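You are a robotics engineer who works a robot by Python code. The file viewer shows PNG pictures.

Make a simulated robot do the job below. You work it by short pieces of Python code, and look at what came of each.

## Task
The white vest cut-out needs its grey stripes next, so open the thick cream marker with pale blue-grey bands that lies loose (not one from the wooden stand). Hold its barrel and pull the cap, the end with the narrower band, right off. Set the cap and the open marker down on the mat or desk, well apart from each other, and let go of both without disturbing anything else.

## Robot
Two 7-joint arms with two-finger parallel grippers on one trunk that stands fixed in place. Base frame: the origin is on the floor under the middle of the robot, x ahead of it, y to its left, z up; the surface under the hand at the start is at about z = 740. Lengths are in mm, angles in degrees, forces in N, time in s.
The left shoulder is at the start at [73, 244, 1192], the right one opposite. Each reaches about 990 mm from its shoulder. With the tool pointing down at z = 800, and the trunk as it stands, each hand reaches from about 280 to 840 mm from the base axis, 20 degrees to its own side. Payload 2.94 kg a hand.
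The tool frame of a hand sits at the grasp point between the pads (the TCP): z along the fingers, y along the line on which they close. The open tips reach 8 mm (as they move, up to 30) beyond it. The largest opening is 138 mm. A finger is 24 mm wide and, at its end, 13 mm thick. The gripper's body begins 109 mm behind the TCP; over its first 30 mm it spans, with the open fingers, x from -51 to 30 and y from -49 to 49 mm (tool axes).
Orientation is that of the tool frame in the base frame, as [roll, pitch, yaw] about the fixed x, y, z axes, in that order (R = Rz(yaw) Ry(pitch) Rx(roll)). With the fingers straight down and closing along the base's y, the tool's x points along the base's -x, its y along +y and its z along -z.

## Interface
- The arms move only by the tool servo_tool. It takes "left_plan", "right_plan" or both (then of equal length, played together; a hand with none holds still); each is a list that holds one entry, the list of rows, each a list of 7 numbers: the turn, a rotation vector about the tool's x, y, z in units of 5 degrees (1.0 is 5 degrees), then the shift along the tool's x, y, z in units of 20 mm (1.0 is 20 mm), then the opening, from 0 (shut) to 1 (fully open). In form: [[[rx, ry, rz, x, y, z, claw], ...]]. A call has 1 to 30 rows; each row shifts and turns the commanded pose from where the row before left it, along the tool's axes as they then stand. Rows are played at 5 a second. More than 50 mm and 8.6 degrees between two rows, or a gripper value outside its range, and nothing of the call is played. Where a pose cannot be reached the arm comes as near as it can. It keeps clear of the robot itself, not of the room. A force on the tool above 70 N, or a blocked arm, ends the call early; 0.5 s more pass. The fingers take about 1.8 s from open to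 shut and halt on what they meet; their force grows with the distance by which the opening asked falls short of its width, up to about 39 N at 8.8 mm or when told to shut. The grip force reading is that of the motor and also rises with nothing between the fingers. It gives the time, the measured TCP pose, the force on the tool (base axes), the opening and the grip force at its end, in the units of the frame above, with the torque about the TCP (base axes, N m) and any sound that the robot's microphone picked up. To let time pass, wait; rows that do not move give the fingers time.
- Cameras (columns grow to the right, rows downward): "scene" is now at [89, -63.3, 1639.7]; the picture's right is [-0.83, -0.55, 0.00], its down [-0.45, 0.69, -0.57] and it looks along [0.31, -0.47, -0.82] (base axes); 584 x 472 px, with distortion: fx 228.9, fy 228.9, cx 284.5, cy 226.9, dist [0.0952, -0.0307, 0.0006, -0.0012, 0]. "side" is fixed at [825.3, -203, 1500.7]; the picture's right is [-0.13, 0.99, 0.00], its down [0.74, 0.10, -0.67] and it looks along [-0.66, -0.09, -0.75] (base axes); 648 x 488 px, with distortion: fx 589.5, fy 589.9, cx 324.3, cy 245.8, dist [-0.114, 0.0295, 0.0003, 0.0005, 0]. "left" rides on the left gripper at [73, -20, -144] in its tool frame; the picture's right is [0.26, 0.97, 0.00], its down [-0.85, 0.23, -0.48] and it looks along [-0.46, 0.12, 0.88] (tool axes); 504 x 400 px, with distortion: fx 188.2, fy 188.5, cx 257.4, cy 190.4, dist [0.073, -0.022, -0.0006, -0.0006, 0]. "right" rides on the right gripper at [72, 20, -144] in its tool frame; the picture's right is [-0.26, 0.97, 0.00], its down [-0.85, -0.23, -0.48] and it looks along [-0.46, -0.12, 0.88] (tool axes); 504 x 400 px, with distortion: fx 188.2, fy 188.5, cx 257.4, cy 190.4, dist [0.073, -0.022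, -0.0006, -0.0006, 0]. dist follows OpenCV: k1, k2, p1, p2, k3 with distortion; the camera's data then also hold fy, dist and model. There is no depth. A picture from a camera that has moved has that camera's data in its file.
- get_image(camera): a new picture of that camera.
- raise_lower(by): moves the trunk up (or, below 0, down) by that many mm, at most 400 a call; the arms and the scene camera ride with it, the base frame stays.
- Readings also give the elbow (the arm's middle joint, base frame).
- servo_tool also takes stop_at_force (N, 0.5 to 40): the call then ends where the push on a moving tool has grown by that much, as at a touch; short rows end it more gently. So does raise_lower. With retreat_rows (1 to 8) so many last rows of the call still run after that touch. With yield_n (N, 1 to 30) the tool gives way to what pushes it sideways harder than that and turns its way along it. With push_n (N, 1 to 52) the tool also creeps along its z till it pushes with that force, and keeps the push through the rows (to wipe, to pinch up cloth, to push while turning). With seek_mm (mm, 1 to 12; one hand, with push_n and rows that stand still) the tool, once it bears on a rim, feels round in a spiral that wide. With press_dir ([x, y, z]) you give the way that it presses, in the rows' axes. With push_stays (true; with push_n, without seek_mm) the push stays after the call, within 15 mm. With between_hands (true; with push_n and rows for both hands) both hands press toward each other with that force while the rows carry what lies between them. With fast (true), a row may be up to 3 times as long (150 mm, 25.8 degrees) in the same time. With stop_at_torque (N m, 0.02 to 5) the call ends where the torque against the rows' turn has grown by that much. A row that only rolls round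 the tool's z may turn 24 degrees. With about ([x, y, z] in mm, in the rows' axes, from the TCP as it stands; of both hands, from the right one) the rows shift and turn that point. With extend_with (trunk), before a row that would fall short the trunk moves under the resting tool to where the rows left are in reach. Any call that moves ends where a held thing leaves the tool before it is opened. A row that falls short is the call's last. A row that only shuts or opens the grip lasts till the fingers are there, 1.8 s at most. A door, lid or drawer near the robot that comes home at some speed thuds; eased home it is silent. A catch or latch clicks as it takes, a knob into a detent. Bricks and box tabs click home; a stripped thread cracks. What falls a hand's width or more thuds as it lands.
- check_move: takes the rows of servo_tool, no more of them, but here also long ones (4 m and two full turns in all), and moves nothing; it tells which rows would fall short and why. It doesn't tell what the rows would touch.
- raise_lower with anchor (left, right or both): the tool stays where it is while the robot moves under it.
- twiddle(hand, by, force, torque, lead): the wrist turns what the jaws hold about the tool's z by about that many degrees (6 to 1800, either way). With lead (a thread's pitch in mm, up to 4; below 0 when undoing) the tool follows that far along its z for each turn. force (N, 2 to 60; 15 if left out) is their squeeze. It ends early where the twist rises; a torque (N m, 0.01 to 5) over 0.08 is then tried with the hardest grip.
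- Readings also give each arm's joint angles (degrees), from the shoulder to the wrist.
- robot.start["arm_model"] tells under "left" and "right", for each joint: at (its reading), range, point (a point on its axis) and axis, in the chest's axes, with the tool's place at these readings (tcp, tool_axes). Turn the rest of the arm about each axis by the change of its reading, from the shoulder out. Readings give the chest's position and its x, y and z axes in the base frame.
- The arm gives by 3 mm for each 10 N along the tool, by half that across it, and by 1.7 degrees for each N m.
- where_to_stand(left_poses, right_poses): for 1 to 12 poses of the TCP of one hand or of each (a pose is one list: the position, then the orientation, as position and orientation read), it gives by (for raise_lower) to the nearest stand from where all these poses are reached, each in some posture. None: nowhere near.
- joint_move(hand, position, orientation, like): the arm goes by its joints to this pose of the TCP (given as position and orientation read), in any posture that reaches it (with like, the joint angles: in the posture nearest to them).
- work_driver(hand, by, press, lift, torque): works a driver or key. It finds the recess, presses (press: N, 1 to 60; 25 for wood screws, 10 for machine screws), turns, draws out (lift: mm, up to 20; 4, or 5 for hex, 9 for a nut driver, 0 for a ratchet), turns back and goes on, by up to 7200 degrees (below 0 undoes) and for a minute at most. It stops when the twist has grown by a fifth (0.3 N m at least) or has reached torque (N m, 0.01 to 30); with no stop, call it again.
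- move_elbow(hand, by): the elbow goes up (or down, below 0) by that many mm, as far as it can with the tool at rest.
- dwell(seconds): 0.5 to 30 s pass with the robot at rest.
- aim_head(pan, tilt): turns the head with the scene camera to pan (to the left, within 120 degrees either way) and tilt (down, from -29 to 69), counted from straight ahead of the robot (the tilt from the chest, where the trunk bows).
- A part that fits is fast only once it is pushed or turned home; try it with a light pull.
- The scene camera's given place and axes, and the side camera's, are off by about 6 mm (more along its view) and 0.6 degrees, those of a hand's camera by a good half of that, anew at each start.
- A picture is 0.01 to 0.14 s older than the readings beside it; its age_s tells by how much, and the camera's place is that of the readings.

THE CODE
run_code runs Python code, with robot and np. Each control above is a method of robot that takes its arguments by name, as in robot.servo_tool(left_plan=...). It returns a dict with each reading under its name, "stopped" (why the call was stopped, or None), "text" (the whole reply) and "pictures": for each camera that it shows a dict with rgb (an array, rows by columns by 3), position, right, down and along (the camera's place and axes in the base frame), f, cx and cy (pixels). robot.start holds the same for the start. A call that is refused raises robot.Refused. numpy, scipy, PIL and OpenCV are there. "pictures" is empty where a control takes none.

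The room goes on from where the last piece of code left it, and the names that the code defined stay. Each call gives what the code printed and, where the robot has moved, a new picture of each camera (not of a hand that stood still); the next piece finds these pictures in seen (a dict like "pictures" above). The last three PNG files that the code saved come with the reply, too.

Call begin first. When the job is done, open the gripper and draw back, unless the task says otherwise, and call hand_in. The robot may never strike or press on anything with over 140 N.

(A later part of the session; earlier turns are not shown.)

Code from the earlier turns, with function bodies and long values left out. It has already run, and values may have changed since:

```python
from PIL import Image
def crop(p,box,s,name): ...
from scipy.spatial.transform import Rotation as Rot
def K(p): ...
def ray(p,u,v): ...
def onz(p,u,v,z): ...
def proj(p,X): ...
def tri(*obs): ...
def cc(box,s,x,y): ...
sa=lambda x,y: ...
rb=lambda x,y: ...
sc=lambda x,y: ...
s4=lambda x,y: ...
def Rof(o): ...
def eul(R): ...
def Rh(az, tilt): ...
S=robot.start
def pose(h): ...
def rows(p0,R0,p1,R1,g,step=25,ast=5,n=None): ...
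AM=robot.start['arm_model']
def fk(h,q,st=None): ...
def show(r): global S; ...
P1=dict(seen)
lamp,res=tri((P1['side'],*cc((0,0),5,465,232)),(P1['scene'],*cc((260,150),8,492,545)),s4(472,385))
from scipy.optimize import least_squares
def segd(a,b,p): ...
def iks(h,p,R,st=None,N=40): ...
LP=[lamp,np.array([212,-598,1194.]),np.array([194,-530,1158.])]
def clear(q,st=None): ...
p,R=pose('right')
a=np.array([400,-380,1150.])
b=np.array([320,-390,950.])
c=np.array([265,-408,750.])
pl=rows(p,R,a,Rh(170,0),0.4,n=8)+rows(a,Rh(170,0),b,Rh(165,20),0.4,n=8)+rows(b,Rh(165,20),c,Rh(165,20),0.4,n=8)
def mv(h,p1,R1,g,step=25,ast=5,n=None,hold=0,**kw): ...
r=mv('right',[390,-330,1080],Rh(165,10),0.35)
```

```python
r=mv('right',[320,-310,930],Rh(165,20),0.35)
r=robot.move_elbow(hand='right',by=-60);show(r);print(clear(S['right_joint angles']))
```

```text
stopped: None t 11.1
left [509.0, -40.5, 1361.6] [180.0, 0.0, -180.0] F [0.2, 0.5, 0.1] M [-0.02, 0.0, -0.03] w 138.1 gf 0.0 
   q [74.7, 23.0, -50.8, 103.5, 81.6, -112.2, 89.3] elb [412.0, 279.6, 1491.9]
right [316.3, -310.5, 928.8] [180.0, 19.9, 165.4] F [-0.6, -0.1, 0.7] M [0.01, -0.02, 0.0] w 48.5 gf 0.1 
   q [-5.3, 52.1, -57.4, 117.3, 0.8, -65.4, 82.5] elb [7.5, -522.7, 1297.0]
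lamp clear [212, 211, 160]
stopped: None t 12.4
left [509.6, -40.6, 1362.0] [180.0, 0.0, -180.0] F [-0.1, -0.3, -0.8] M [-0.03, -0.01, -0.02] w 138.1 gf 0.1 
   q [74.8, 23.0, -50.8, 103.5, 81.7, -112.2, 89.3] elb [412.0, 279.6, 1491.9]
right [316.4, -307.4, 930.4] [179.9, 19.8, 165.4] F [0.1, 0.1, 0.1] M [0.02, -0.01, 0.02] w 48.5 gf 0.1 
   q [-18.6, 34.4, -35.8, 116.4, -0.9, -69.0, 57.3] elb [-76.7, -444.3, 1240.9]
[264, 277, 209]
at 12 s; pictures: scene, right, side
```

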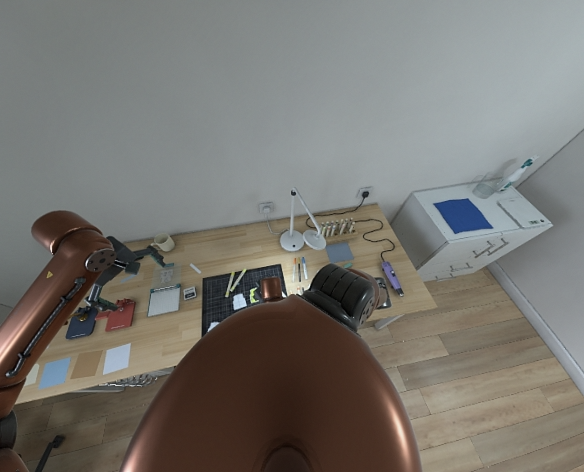

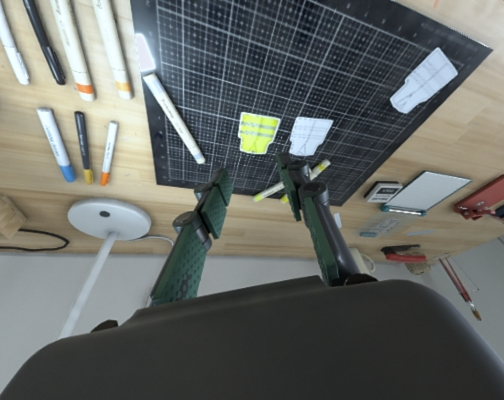

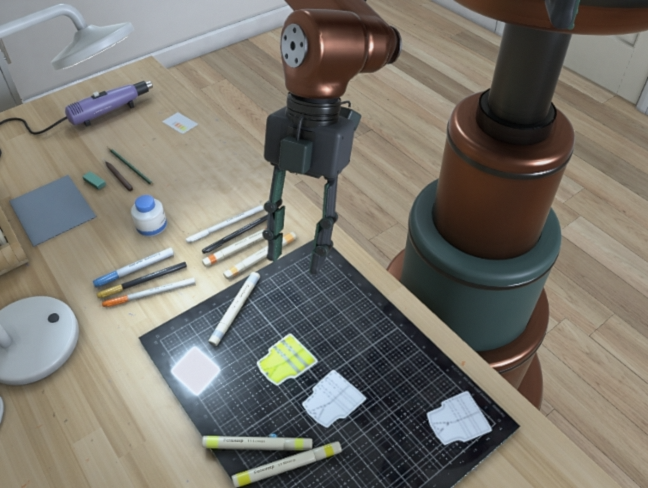

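```python
P2=dict(seen)
r=mv('right',[330,-422,810],Rh(165,15),0.27,step=18,hold=2)
P3={'right':robot.get_image(camera='right')['pictures']['right']}
crop(P3['right'],(130,0,390,220),4,'a.png')
```

```text
stopped: None t 15.0
left [509.7, -41.0, 1362.0] [180.0, 0.0, -180.0] F [-0.1, 0.1, 0.1] M [0.01, -0.01, -0.03] w 138.1 gf 0.1 
   q [74.8, 23.0, -50.8, 103.5, 81.6, -112.2, 89.3] elb [412.0, 279.6, 1491.9]
right [332.4, -425.0, 810.2] [-180.0, 15.2, 165.0] F [0.4, -0.2, 0.1] M [-0.01, 0.01, -0.01] w 37.3 gf 0.1 
   q [-11.6, 37.4, -33.1, 89.0, 14.3, -49.0, 48.4] elb [-30.3, -461.2, 1242.1]
lamp clear [167, 201, 122]
at 15 s; pictures: scene, right, side, a.png
```

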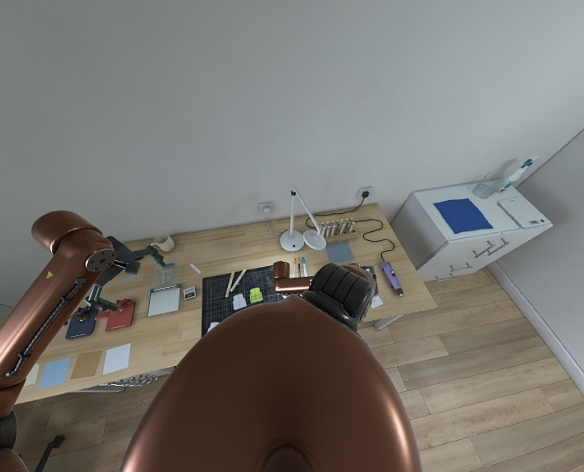

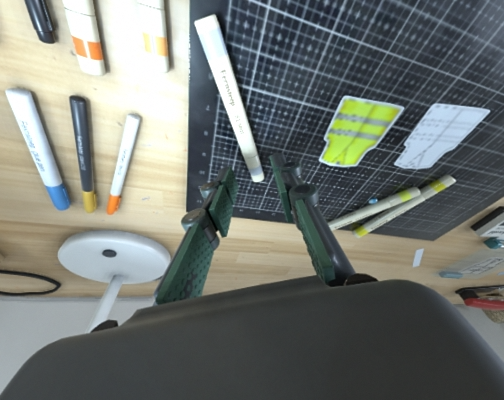

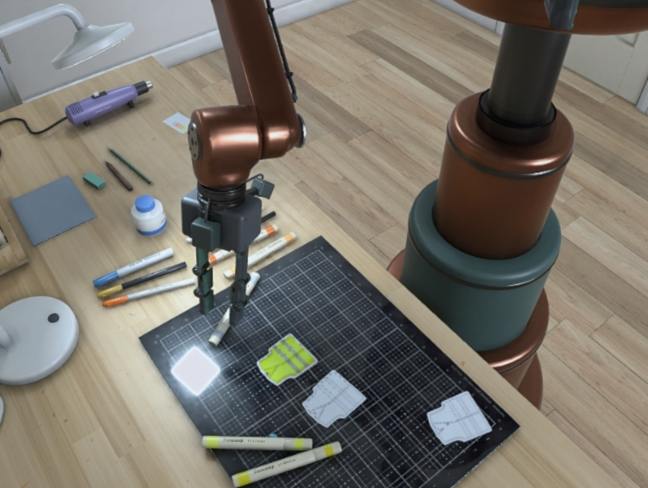

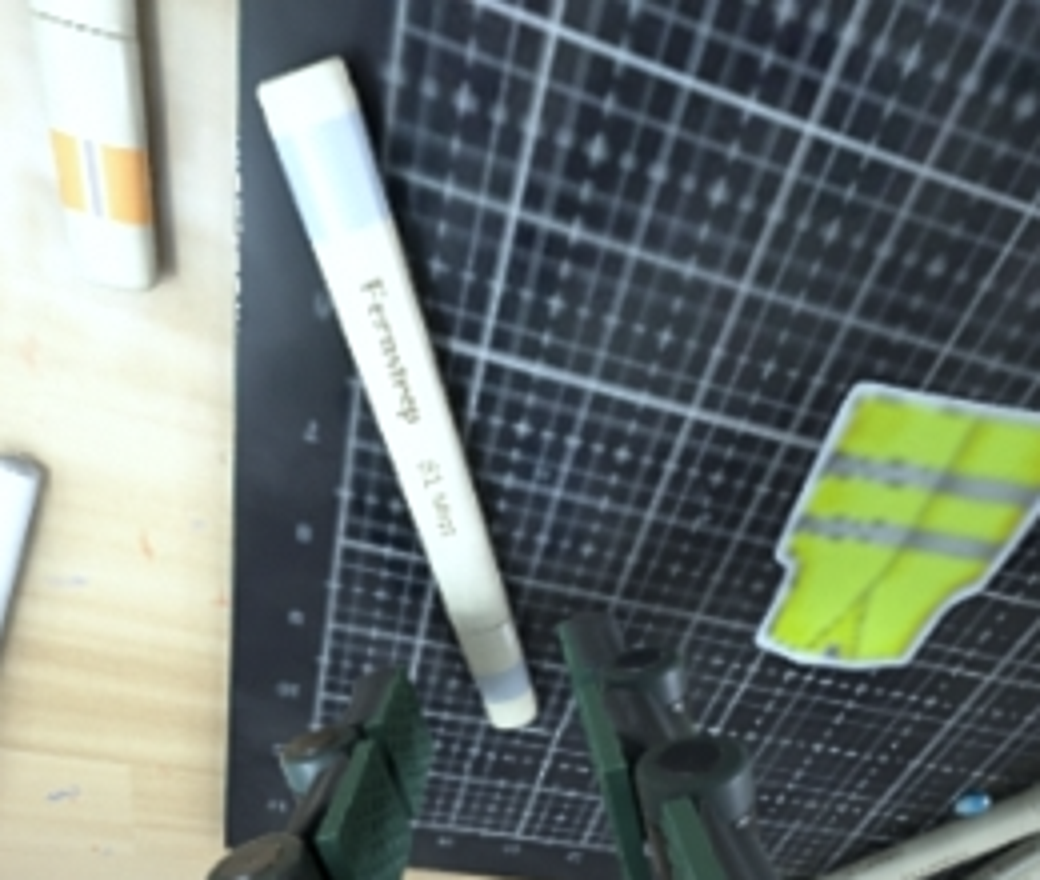

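```python
r3=lambda x,y:(P3['right'],*cc((130,0),4,x,y))
print('seam',tri(r3(487,629),rb(338,254),sa(573,537)))
print('seam',tri(r3(487,629),rb(338,254)))
print('vest corner',tri(r3(858,385),rb(603,157)),tri(r3(858,385),rb(603,157),sa(842,575)))
print('vest corner',tri(r3(757,638),rb(505,356)),tri(r3(757,638),rb(505,356),sa(710,692)))
print('end',tri(r3(300,73),(P2['right'],147.5,76.5)),tri(r3(300,73),(P1['right'],276,11.5)))
for z in (750,755):
  print(z)
  for n,o in dict(endL=r3(257,91),endR=r3(343,57),b1L=r3(277,135),b1R=r3(360,108),b2L=r3(318,247),b2R=r3(390,218),seamL=r3(458,637),seamR=r3(513,622),capL=r3(494,725),capR=r3(537,715),band1=r3(503,676),band2=r3(510,700)).items(): print(n,onz(*o,z))
crop(P2['right'],(100,40,280,200),6,'a.png')
```

```text
seam (array([ 335.9 , -427.72,  747.84]), [2.5394689930857055, 3.484511664040416, 2.708263046721625])
seam (array([ 333.45, -428.  ,  755.32]), [1.130471409551825, 1.130471409551865])
vest corner (array([ 330.63, -324.12,  744.31]), [0.18960005736980107, 0.1896000573697818]) (array([ 332.81, -321.9 ,  737.33]), [1.4027333555335417, 2.637530893940359, 1.6074575474840849])
vest corner (array([ 386.84, -364.59,  743.52]), [0.3293828066262047, 0.329382806626123]) (array([ 390.15, -362.9 ,  736.76]), [2.16149299662619, 2.795877055393977, 1.8691600349150213])
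end (array([ 227.25, -397.4 ,  762.71]), [0.3110582110514304, 0.3110582110514256]) (array([ 225.55, -400.72,  743.63]), [1.5674911953844761, 1.5674911953845319])
750
endL [ 225.23 -406.78  750.  ]
endR [ 229.1  -391.48  750.  ]
b1L [ 231.1  -407.73  750.  ]
b1R [ 235.44 -392.92  750.  ]
b2L [ 246.96 -412.06  750.  ]
b2R [ 250.21 -397.49  750.  ]
seamL [ 335.12 -436.9   750.  ]
seamR [ 339.13 -421.42  750.  ]
capL [ 368.21 -444.85  750.  ]
capR [ 372.01 -431.65  750.  ]
band1 [ 353.52 -433.03  750.  ]
band2 [ 362.39 -435.75  750.  ]
755
endL [ 225.47 -405.9   755.  ]
endR [ 229.23 -391.03  755.  ]
b1L [ 231.17 -406.82  755.  ]
b1R [ 235.4  -392.43  755.  ]
b2L [ 246.59 -411.04  755.  ]
b2R [ 249.75 -396.87  755.  ]
seamL [ 332.29 -435.19  755.  ]
seamR [ 336.19 -420.13  755.  ]
capL [ 364.45 -442.91  755.  ]
capR [ 368.14 -430.08  755.  ]
band1 [ 350.18 -431.42  755.  ]
band2 [ 358.79 -434.06  755.  ]
at 15 s; pictures: a.png
```

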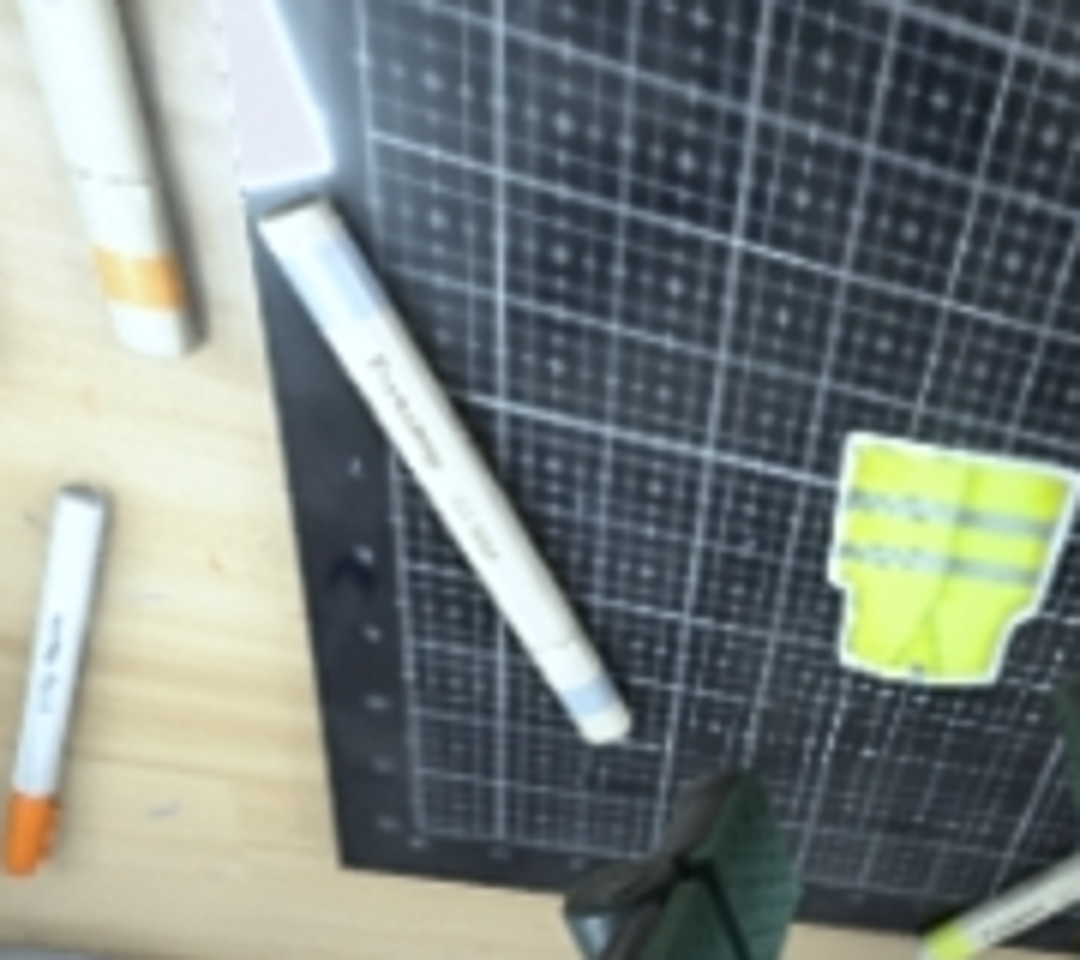

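```python
def totool(h,X):
    p,R=pose(h);return R.T@(np.array(X)-p)
def ray_tool(h,pic,u,v):
    p,R=pose(h);o,d=ray(pic,u,v);return R.T@(o-p),R.T@d
for nm,(x,y),yy in [('R near',(558,628),18.6),('L near',(403,668),-18.6),('L far',(432,715),-18.6)]:
    o,d=ray_tool('right',*r3(x,y));print(nm,[ (o+d*(xx-o[0])/d[0]).round(1) for xx in (12,8,-12)], o+d*(yy-o[1])/d[1])
E=np.array([227.2,-398.6,750]);u=np.array([np.cos(np.radians(-15.2)),np.sin(np.radians(-15.2)),0])
G=E+52*u
Rg=Rh(164.8,15)
r=mv('right',G-Rg[:,2]*50,Rg,0.24,step=12,hold=2)
P4={'right':robot.get_image(camera='right')['pictures']['right']}
crop(P4['right'],(130,20,390,260),4,'a.png')
```

```text
R near [array([12. , 17.4, 40. ]), array([ 8. , 17. , 51.9]), array([-12. ,  15.4, 111.7])] [27.19 18.6  -5.4 ]
L near [array([ 12. , -23.8,  40.4]), array([  8. , -26.9,  52.4]), array([-12. , -42. , 112.2])] [ 18.95 -18.6   19.56]
L far [array([ 12. , -12.5,   5. ]), array([  8. , -14.8,  14.7]), array([-12. , -26.1,  63. ])] [  1.24 -18.6   31.04]
stopped: None t 16.6
left [509.5, -41.0, 1362.0] [180.0, 0.0, -180.0] F [0.6, 0.3, 0.0] M [0.02, -0.01, 0.0] w 138.1 gf 0.0 
   q [74.8, 23.0, -50.8, 103.5, 81.6, -112.2, 89.3] elb [412.0, 279.6, 1491.9]
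right [265.5, -406.3, 798.6] [180.0, 15.2, 164.4] F [-0.1, 0.6, -0.2] M [0.01, -0.02, 0.04] w 33.3 gf 0.0 
   q [-20.1, 35.4, -32.3, 92.1, 6.8, -46.2, 50.9] elb [-86.0, -448.7, 1249.0]
lamp clear [203, 240, 162]
at 17 s; pictures: scene, right, side, a.png
```

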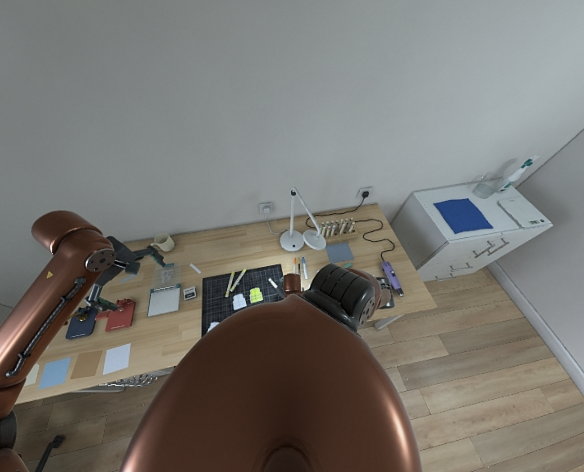

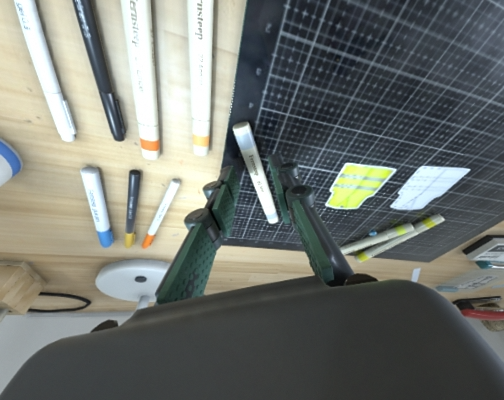

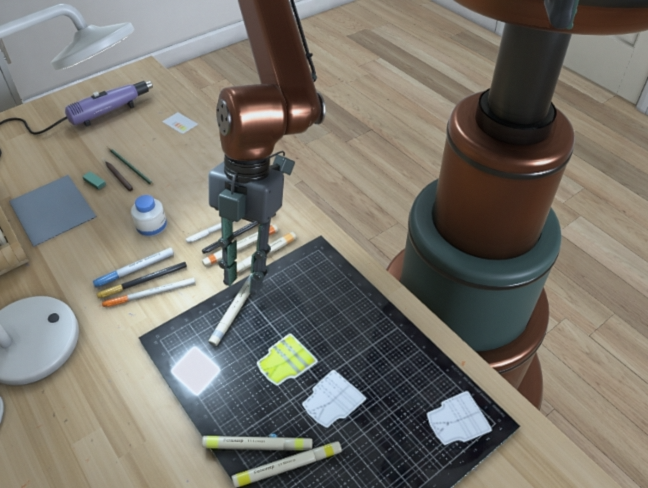

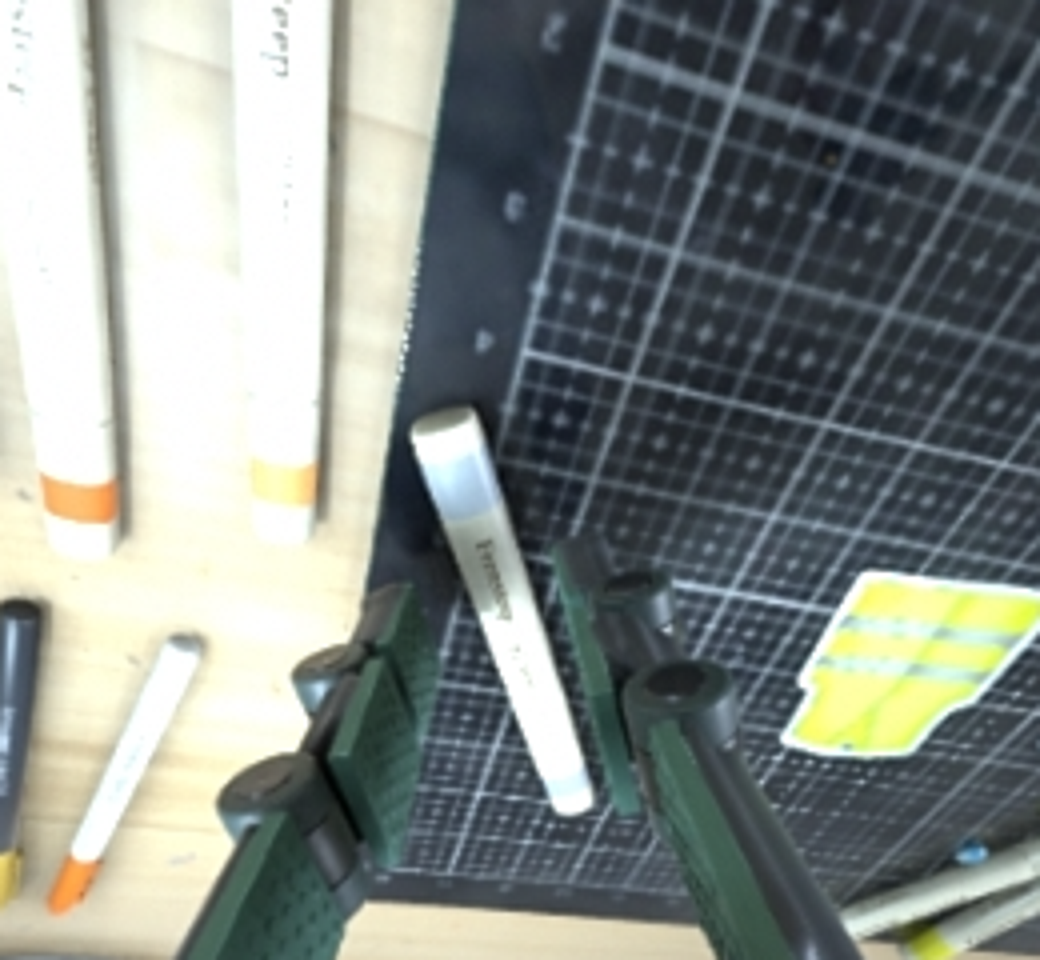

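```python
r4=lambda x,y:(P4['right'],*cc((130,20),4,x,y))
for n,o in dict(endL=r4(412,432),endR=r4(473,412),b2L=r4(447,523),b2R=r4(500,508),capL=r4(557,812),capR=r4(593,805)).items(): print(n,onz(*o,751),totool('right',onz(*o,751)))
for nm,(x,y) in [('R near',(553,547)),('L near',(415,585))]:
    o,d=ray_tool('right',*r4(x,y));print(nm,o+d*(30-o[2])/d[2])
G=E+52*u+Rg[:,1]*1.0
pre=G-Rg[:,2]*36
r=mv('right',pre,Rg,0.24,step=6,hold=2,stop_at_force=4)
r=mv('right',pre+[0,0,-20],Rg,0.24,step=1.5,stop_at_force=3)
```

```text
endL [ 225.24 -406.91  751.  ] [ 49.74 -11.41  35.81]
endR [ 228.61 -392.65  751.  ] [50.31  3.23 35.66]
b2L [ 249.   -413.17  751.  ] [ 26.03 -11.05  42.25]
b2R [ 252.49 -399.77  751.  ] [26.26  2.79 42.19]
capL [ 370.13 -445.47  751.  ] [-94.93  -9.59  75.12]
capR [ 374.05 -432.78  751.  ] [-95.28   3.68  75.21]
R near [17.22 13.54 30.  ]
L near [ 16.61 -21.24  30.  ]
stopped: None t 18.0
left [508.4, -40.1, 1361.3] [180.0, 0.0, -180.0] F [-0.3, -0.6, -0.4] M [0.0, -0.01, 0.03] w 138.1 gf 0.1 
   q [74.8, 23.0, -50.8, 103.5, 81.6, -112.2, 89.3] elb [412.0, 279.6, 1491.9]
right [266.6, -408.3, 785.2] [-179.9, 15.2, 165.0] F [-0.1, -0.9, 0.3] M [-0.03, 0.01, 0.04] w 33.3 gf 0.0 
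   q [-18.8, 34.6, -32.8, 88.8, 7.0, -44.3, 50.1] elb [-79.5, -445.1, 1240.5]
lamp clear [203, 242, 164]
stopped: stopped in row 7 (right hand): the force on the tool changed by as much as was asked; the commanded pose now lies on the row's line, as far along as the tool got t 19.9
left [508.4, -40.0, 1361.2] [180.0, 0.0, -180.0] F [0.0, 0.2, 0.0] M [-0.01, 0.02, 0.01] w 138.1 gf 0.1 
   q [74.7, 23.0, -50.8, 103.5, 81.6, -112.2, 89.3] elb [412.0, 279.6, 1491.9]
right [267.0, -410.0, 777.5] [180.0, 14.5, 165.0] F [-0.4, -0.3, 0.6] M [0.02, 0.02, -0.03] w 33.3 gf 0.0 
   q [-17.6, 34.7, -33.8, 87.1, 7.9, -43.7, 50.4] elb [-71.3, -444.0, 1241.5]
lamp clear [203, 242, 164]
at 20 s; pictures: scene, right, side
```

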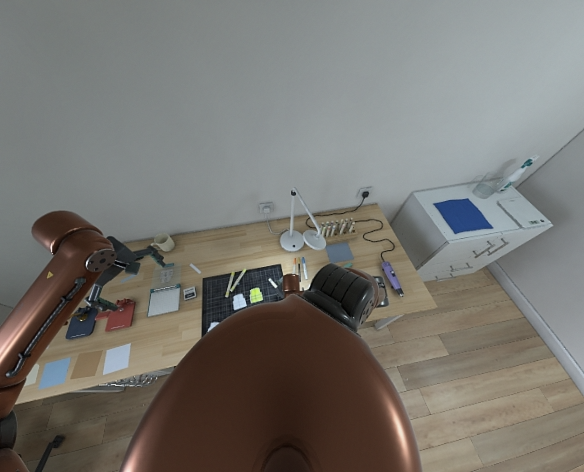

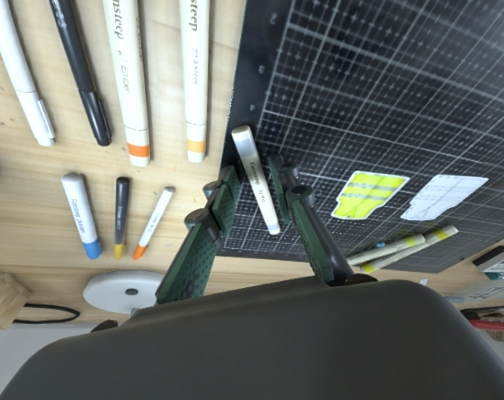

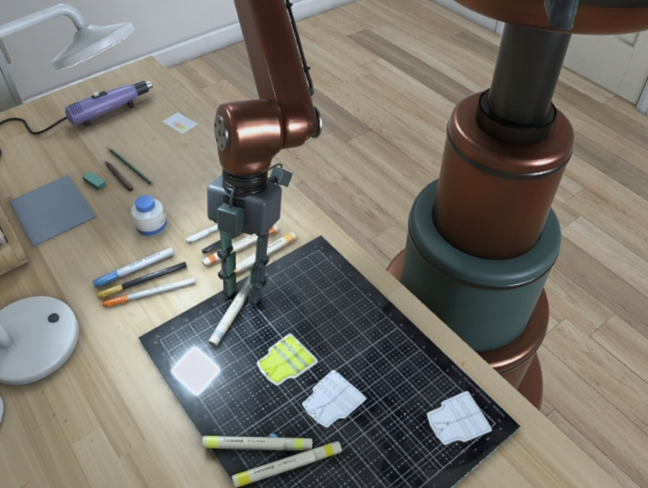

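```python
crop(seen['right'],(190,100,330,260),6,'a.png')
def grip(h,gs):
    r=robot.servo_tool(**{h+'_plan':[[[0,0,0,0,0,0,float(g)] for g in gs]]});show(r);return r
r=grip('right',[0.19,0.14,0.1,0.1,0.1])
crop(robot.get_image(camera='right')['pictures']['right'],(190,100,330,260),6,'b.png')
```

```text
stopped: None t 21.4
left [508.4, -40.1, 1361.3] [180.0, 0.0, -180.0] F [0.0, 0.6, 0.3] M [-0.02, 0.02, 0.0] w 138.1 gf 0.1 
   q [74.7, 23.0, -50.8, 103.5, 81.6, -112.2, 89.3] elb [412.0, 279.6, 1491.9]
right [269.5, -411.5, 778.3] [180.0, 14.5, 165.0] F [1.2, 0.6, 0.5] M [0.01, 0.02, 0.03] w 15.5 gf 5.0 
   q [-17.5, 34.8, -33.8, 87.1, 8.2, -43.7, 50.3] elb [-73.1, -445.2, 1240.4]
at 21 s; pictures: scene, right, side, a.png, b.png
```

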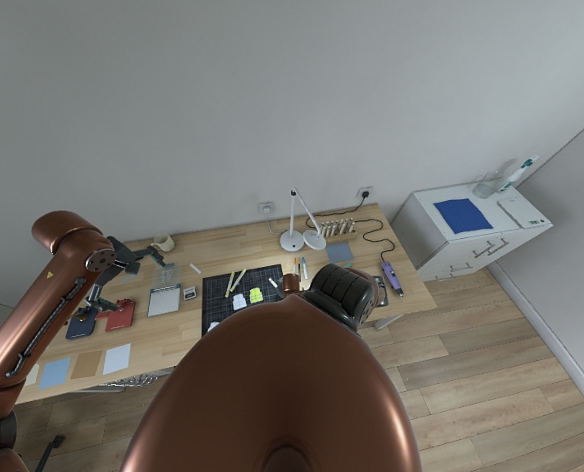

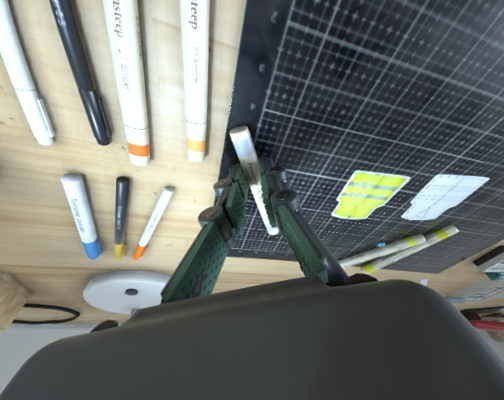

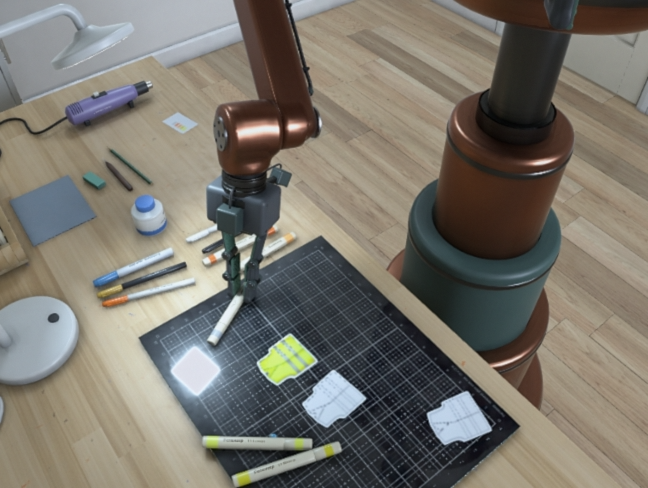

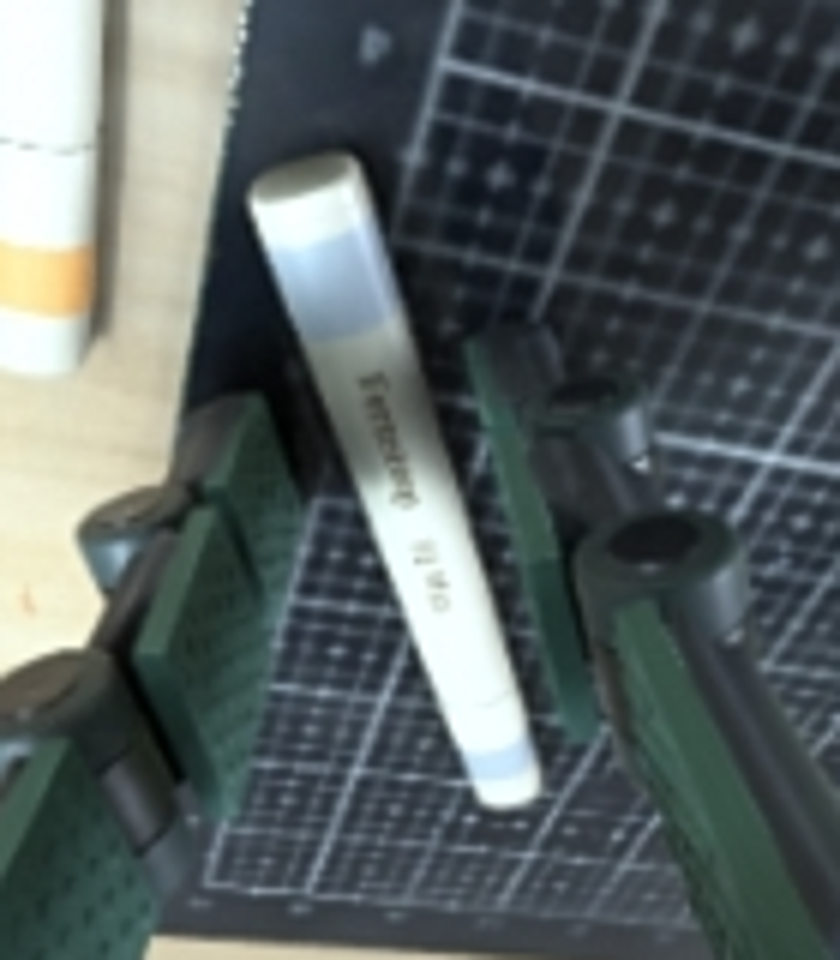

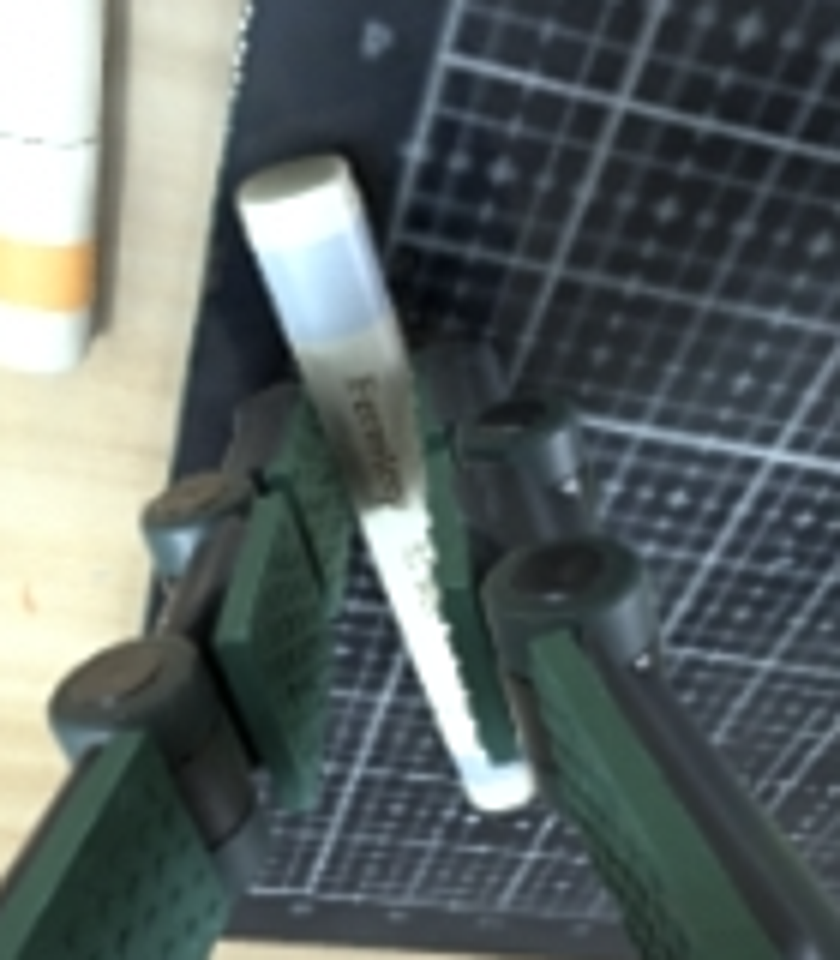

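```python
r=grip('right',[0.07,0.04,0.0,0.0])
pG,RG=pose('right')
r=mv('right',pG+[0,0,30],RG,0.0,step=6,hold=1)
P5={k:robot.get_image(camera=k)['pictures'][k] for k in('right','side')}
crop(P5['right'],(190,100,330,260),6,'a.png');crop(P5['side'],(170,220,330,380),6,'b.png')
```

```text
stopped: None t 22.7
left [508.4, -40.1, 1361.3] [180.0, 0.0, -180.0] F [0.2, -0.3, 0.0] M [0.03, 0.0, 0.0] w 138.1 gf 0.0 
   q [74.7, 23.0, -50.8, 103.5, 81.6, -112.2, 89.3] elb [412.0, 279.6, 1491.9]
right [269.7, -411.2, 778.2] [179.9, 14.4, 165.0] F [0.2, -0.2, -0.9] M [0.02, -0.02, -0.02] w 15.5 gf 39.1 
   q [-17.5, 34.8, -33.8, 87.1, 8.3, -43.8, 50.3] elb [-73.1, -445.2, 1240.4]
stopped: None t 24.2
left [508.4, -40.1, 1361.3] [180.0, 0.0, -180.0] F [-1.0, -0.7, -0.2] M [0.01, 0.01, 0.0] w 138.1 gf 0.1 
   q [74.7, 23.0, -50.8, 103.5, 81.6, -112.2, 89.3] elb [412.0, 279.6, 1491.9]
right [268.6, -408.1, 806.3] [179.9, 14.4, 164.9] F [-0.7, -0.6, -0.2] M [0.0, -0.01, 0.0] w 15.5 gf 39.0 
   q [-19.4, 37.1, -32.8, 93.8, 8.9, -47.7, 50.6] elb [-78.8, -457.8, 1250.8]
lamp clear [193, 229, 150]
at 24 s; pictures: scene, right, side, a.png, b.png
```

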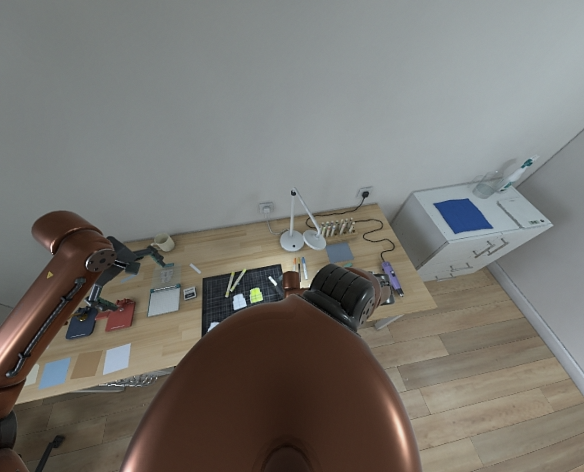

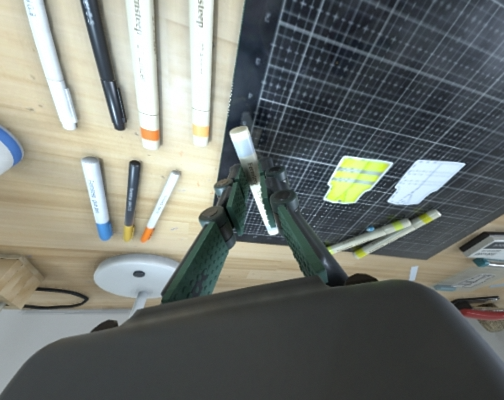

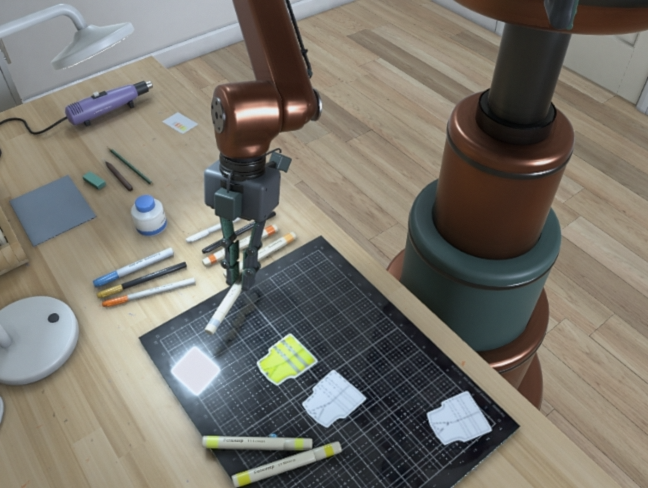

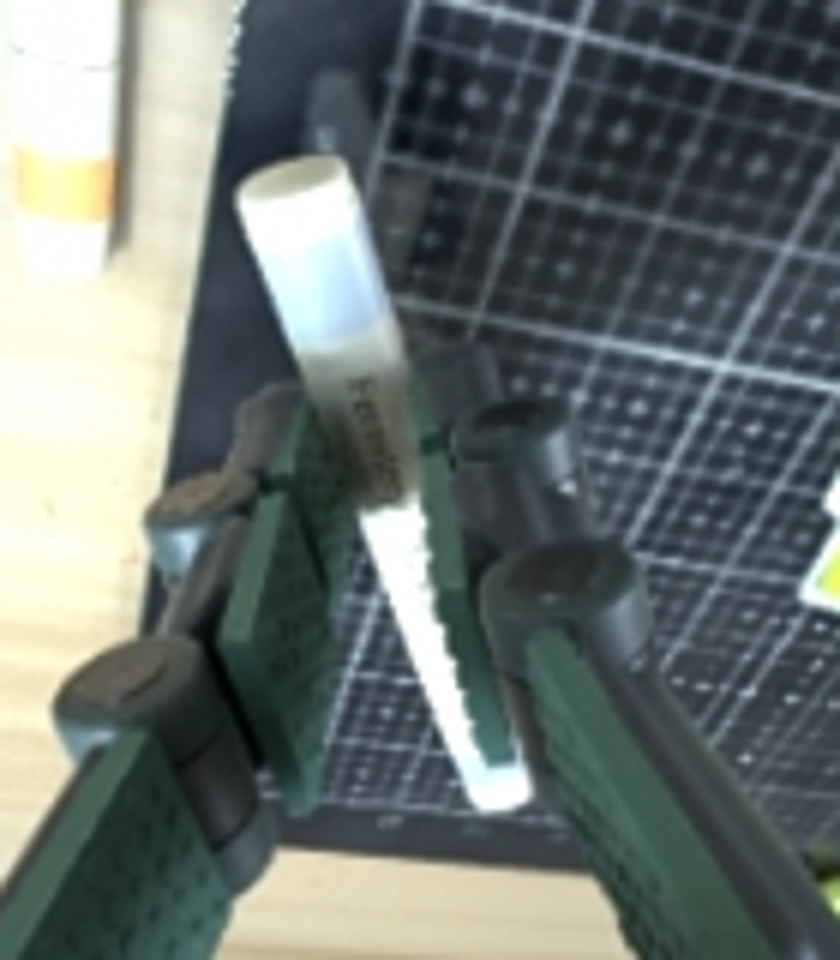

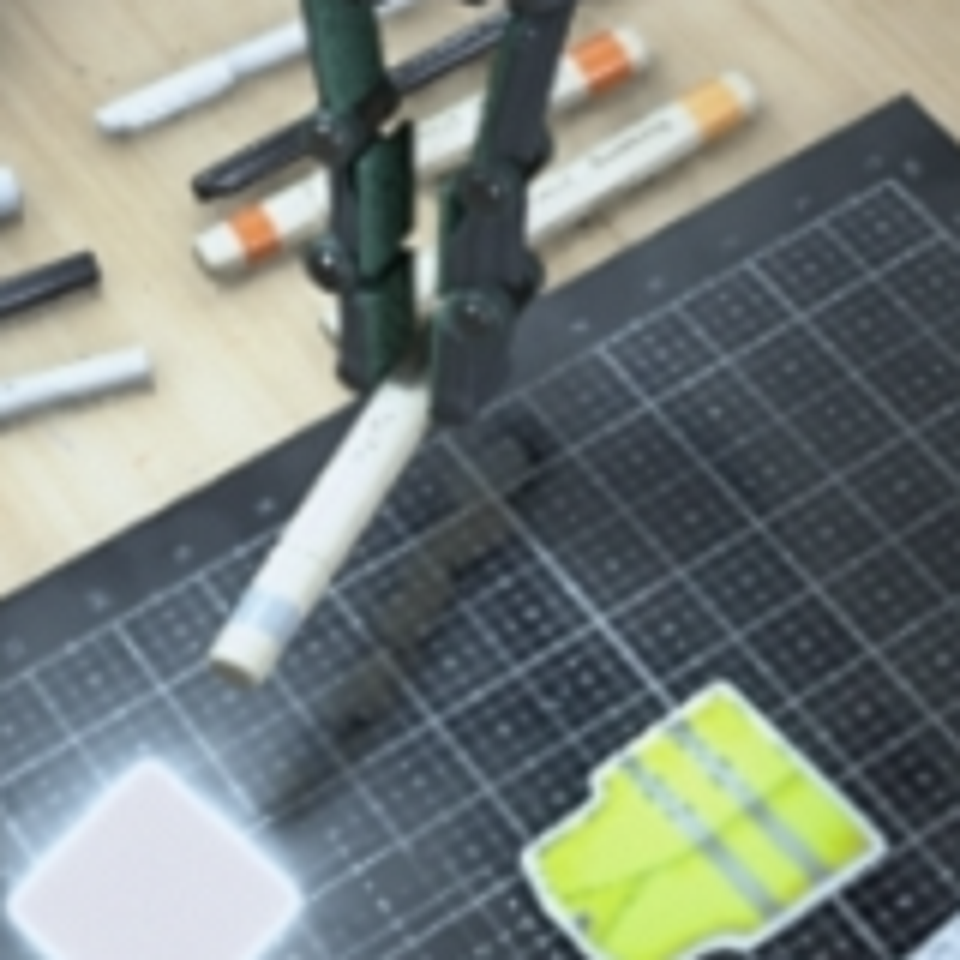

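```python
# marker in right tool frame
u_t=RG.T@np.array([np.cos(np.radians(-15.1)),np.sin(np.radians(-15.1)),0]); u_t[1]=0;u_t/=np.linalg.norm(u_t)
E_t=RG.T@(np.array([227.2,-398.6,750.5])-pG);print(u_t,E_t);E_t[1]=0
Rm=Rh(255,14.4);pm=np.array([335,-225,870.])
um=Rm@u_t;Em=pm+Rm@E_t;capc=Em+131*um;print(um,Em,capc)
Rl=Rh(75,20);pl_=capc-Rl[:,2]*24
p,R=pose('right');a=np.array([300,-320,845.])
plan=rows(p,R,a,Rh(180,14.4),0,step=15)+rows(a,Rh(180,14.4),pm,Rm,0,step=15)
print(len(plan),robot.check_move(right_plan=[plan])['text'])
p,R=pose('left');b=pl_+np.array([25,70,100])
planl=rows(p,R,b,Rl,0.25,n=20)+rows(b,Rl,pl_,Rl,0.25,n=3)+rows(pl_,Rl,[335,-150,775],Rl,0.25,n=4)
print(robot.check_move(left_plan=[planl])['text'])
r=robot.servo_tool(right_plan=[plan]);show(r);print(clear(S['right_joint angles']))
```

```text
[-0.97  0.    0.25] [49.81  1.14 15.81]
[0.26 0.97 0.  ] [ 323.53 -267.8   842.3 ] [ 357.44 -141.27  842.3 ]
22 every row is in reach
every row is in reach
stopped: None t 29.0
left [508.6, -39.9, 1361.2] [180.0, 0.0, -180.0] F [-0.1, -0.2, -0.1] M [0.02, -0.01, 0.01] w 138.1 gf 0.0 
   q [74.8, 23.0, -50.8, 103.5, 81.6, -112.2, 89.4] elb [412.0, 279.6, 1491.9]
right [333.8, -225.9, 870.0] [-179.7, 14.4, -104.9] F [0.0, 0.3, -0.6] M [-0.02, 0.03, -0.02] w 15.5 gf 39.0 
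   q [13.6, 50.8, -69.6, 105.6, 35.4, -49.4, -13.0] elb [114.1, -517.7, 1300.6]
[169, 154, 113]
at 29 s; pictures: scene, right, side
```

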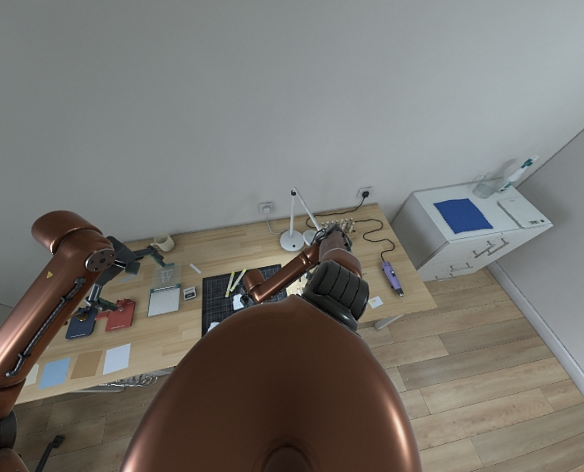

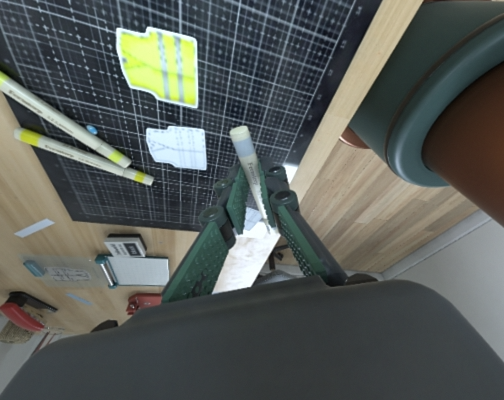

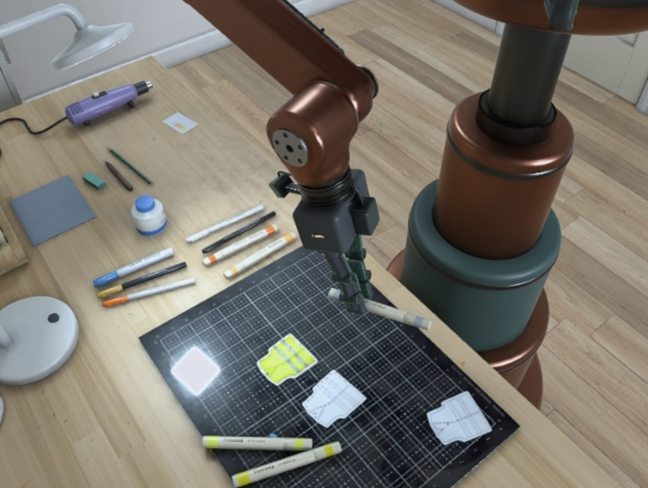

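```python
r=robot.move_elbow(hand='right',by=-50);show(r);print(clear(S['right_joint angles']))
def marker():
    p,R=pose('right');return p+R@E_t,R@u_t
Em,um=marker();capc=Em+131*um;print(Em,um,capc)
b=capc-Rl[:,2]*24+um*50+[0,0,70]
r=mv('left',b,Rl,0.3,n=24,hold=2)
```

```text
stopped: None t 30.2
left [508.3, -39.7, 1361.3] [180.0, -0.1, -180.0] F [-0.3, 0.2, 0.3] M [-0.03, -0.02, 0.03] w 138.1 gf 0.2 
   q [74.7, 23.0, -50.8, 103.5, 81.6, -112.2, 89.3] elb [412.0, 279.6, 1491.9]
right [334.2, -226.3, 870.3] [-179.7, 14.4, -104.9] F [0.3, 0.1, -0.5] M [-0.02, 0.02, -0.03] w 15.5 gf 39.1 
   q [1.7, 42.1, -50.8, 104.8, 34.5, -59.9, -27.8] elb [51.0, -481.8, 1255.0]
[194, 196, 138]
[ 322.89 -269.14  842.6 ] [0.26 0.97 0.  ] [ 356.74 -142.59  842.6 ]
stopped: None t 35.4
left [372.4, -86.5, 935.4] [179.6, 20.1, 74.8] F [0.8, -0.2, -0.2] M [0.02, 0.0, -0.02] w 41.5 gf 0.0 
   q [52.0, 21.8, -97.1, 94.8, 54.0, -47.7, -12.5] elb [330.7, 315.7, 1333.7]
right [334.7, -226.8, 870.3] [-179.7, 14.3, -104.8] F [-0.1, 0.3, -0.1] M [-0.01, 0.02, -0.03] w 15.5 gf 38.7 
   q [1.6, 42.1, -50.8, 104.8, 34.5, -59.8, -27.7] elb [51.0, -483.2, 1254.4]
at 35 s; pictures: scene, left, side
```

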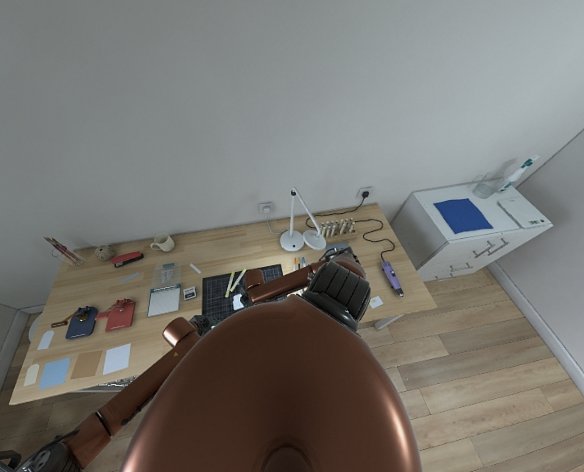

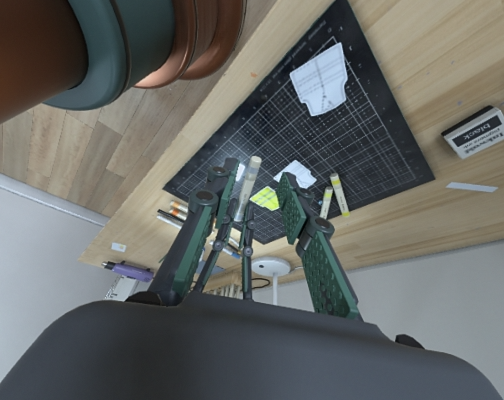

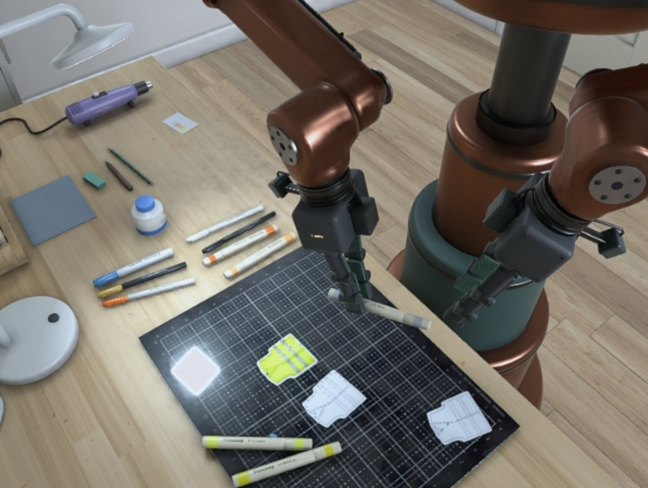

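```python
from PIL import ImageDraw
def over(pic,box,s,name,pts):
    im=Image.fromarray(pic['rgb']).crop(box); im=im.resize((im.width*s,im.height*s),Image.BICUBIC);d=ImageDraw.Draw(im)
    for X,c in pts:
        u_,v_=proj(pic,X)[0];x=(u_+.5-box[0])*s-.5;y=(v_+.5-box[1])*s-.5;d.ellipse([x-3,y-3,x+3,y+3],outline=c,width=2)
    im.save(name)
def pts():
    Em,um=marker();L=[(Em+t*um,'red') for t in (0,112,146)]
    for h in ('left','right'):
        p,R=pose(h);w=S[h+'_grip_width']/2
        L+=[(p+R@np.array([x,y,30]),'cyan') for x in(-12,12) for y in(-w,w)]
    return L
over(seen['left'],(190,130,320,260),7,'a.png',pts());over(seen['side'],(310,240,510,360),6,'b.png',pts())
P6=dict(seen)
```

```text
at 35 s; pictures: a.png, b.png
```

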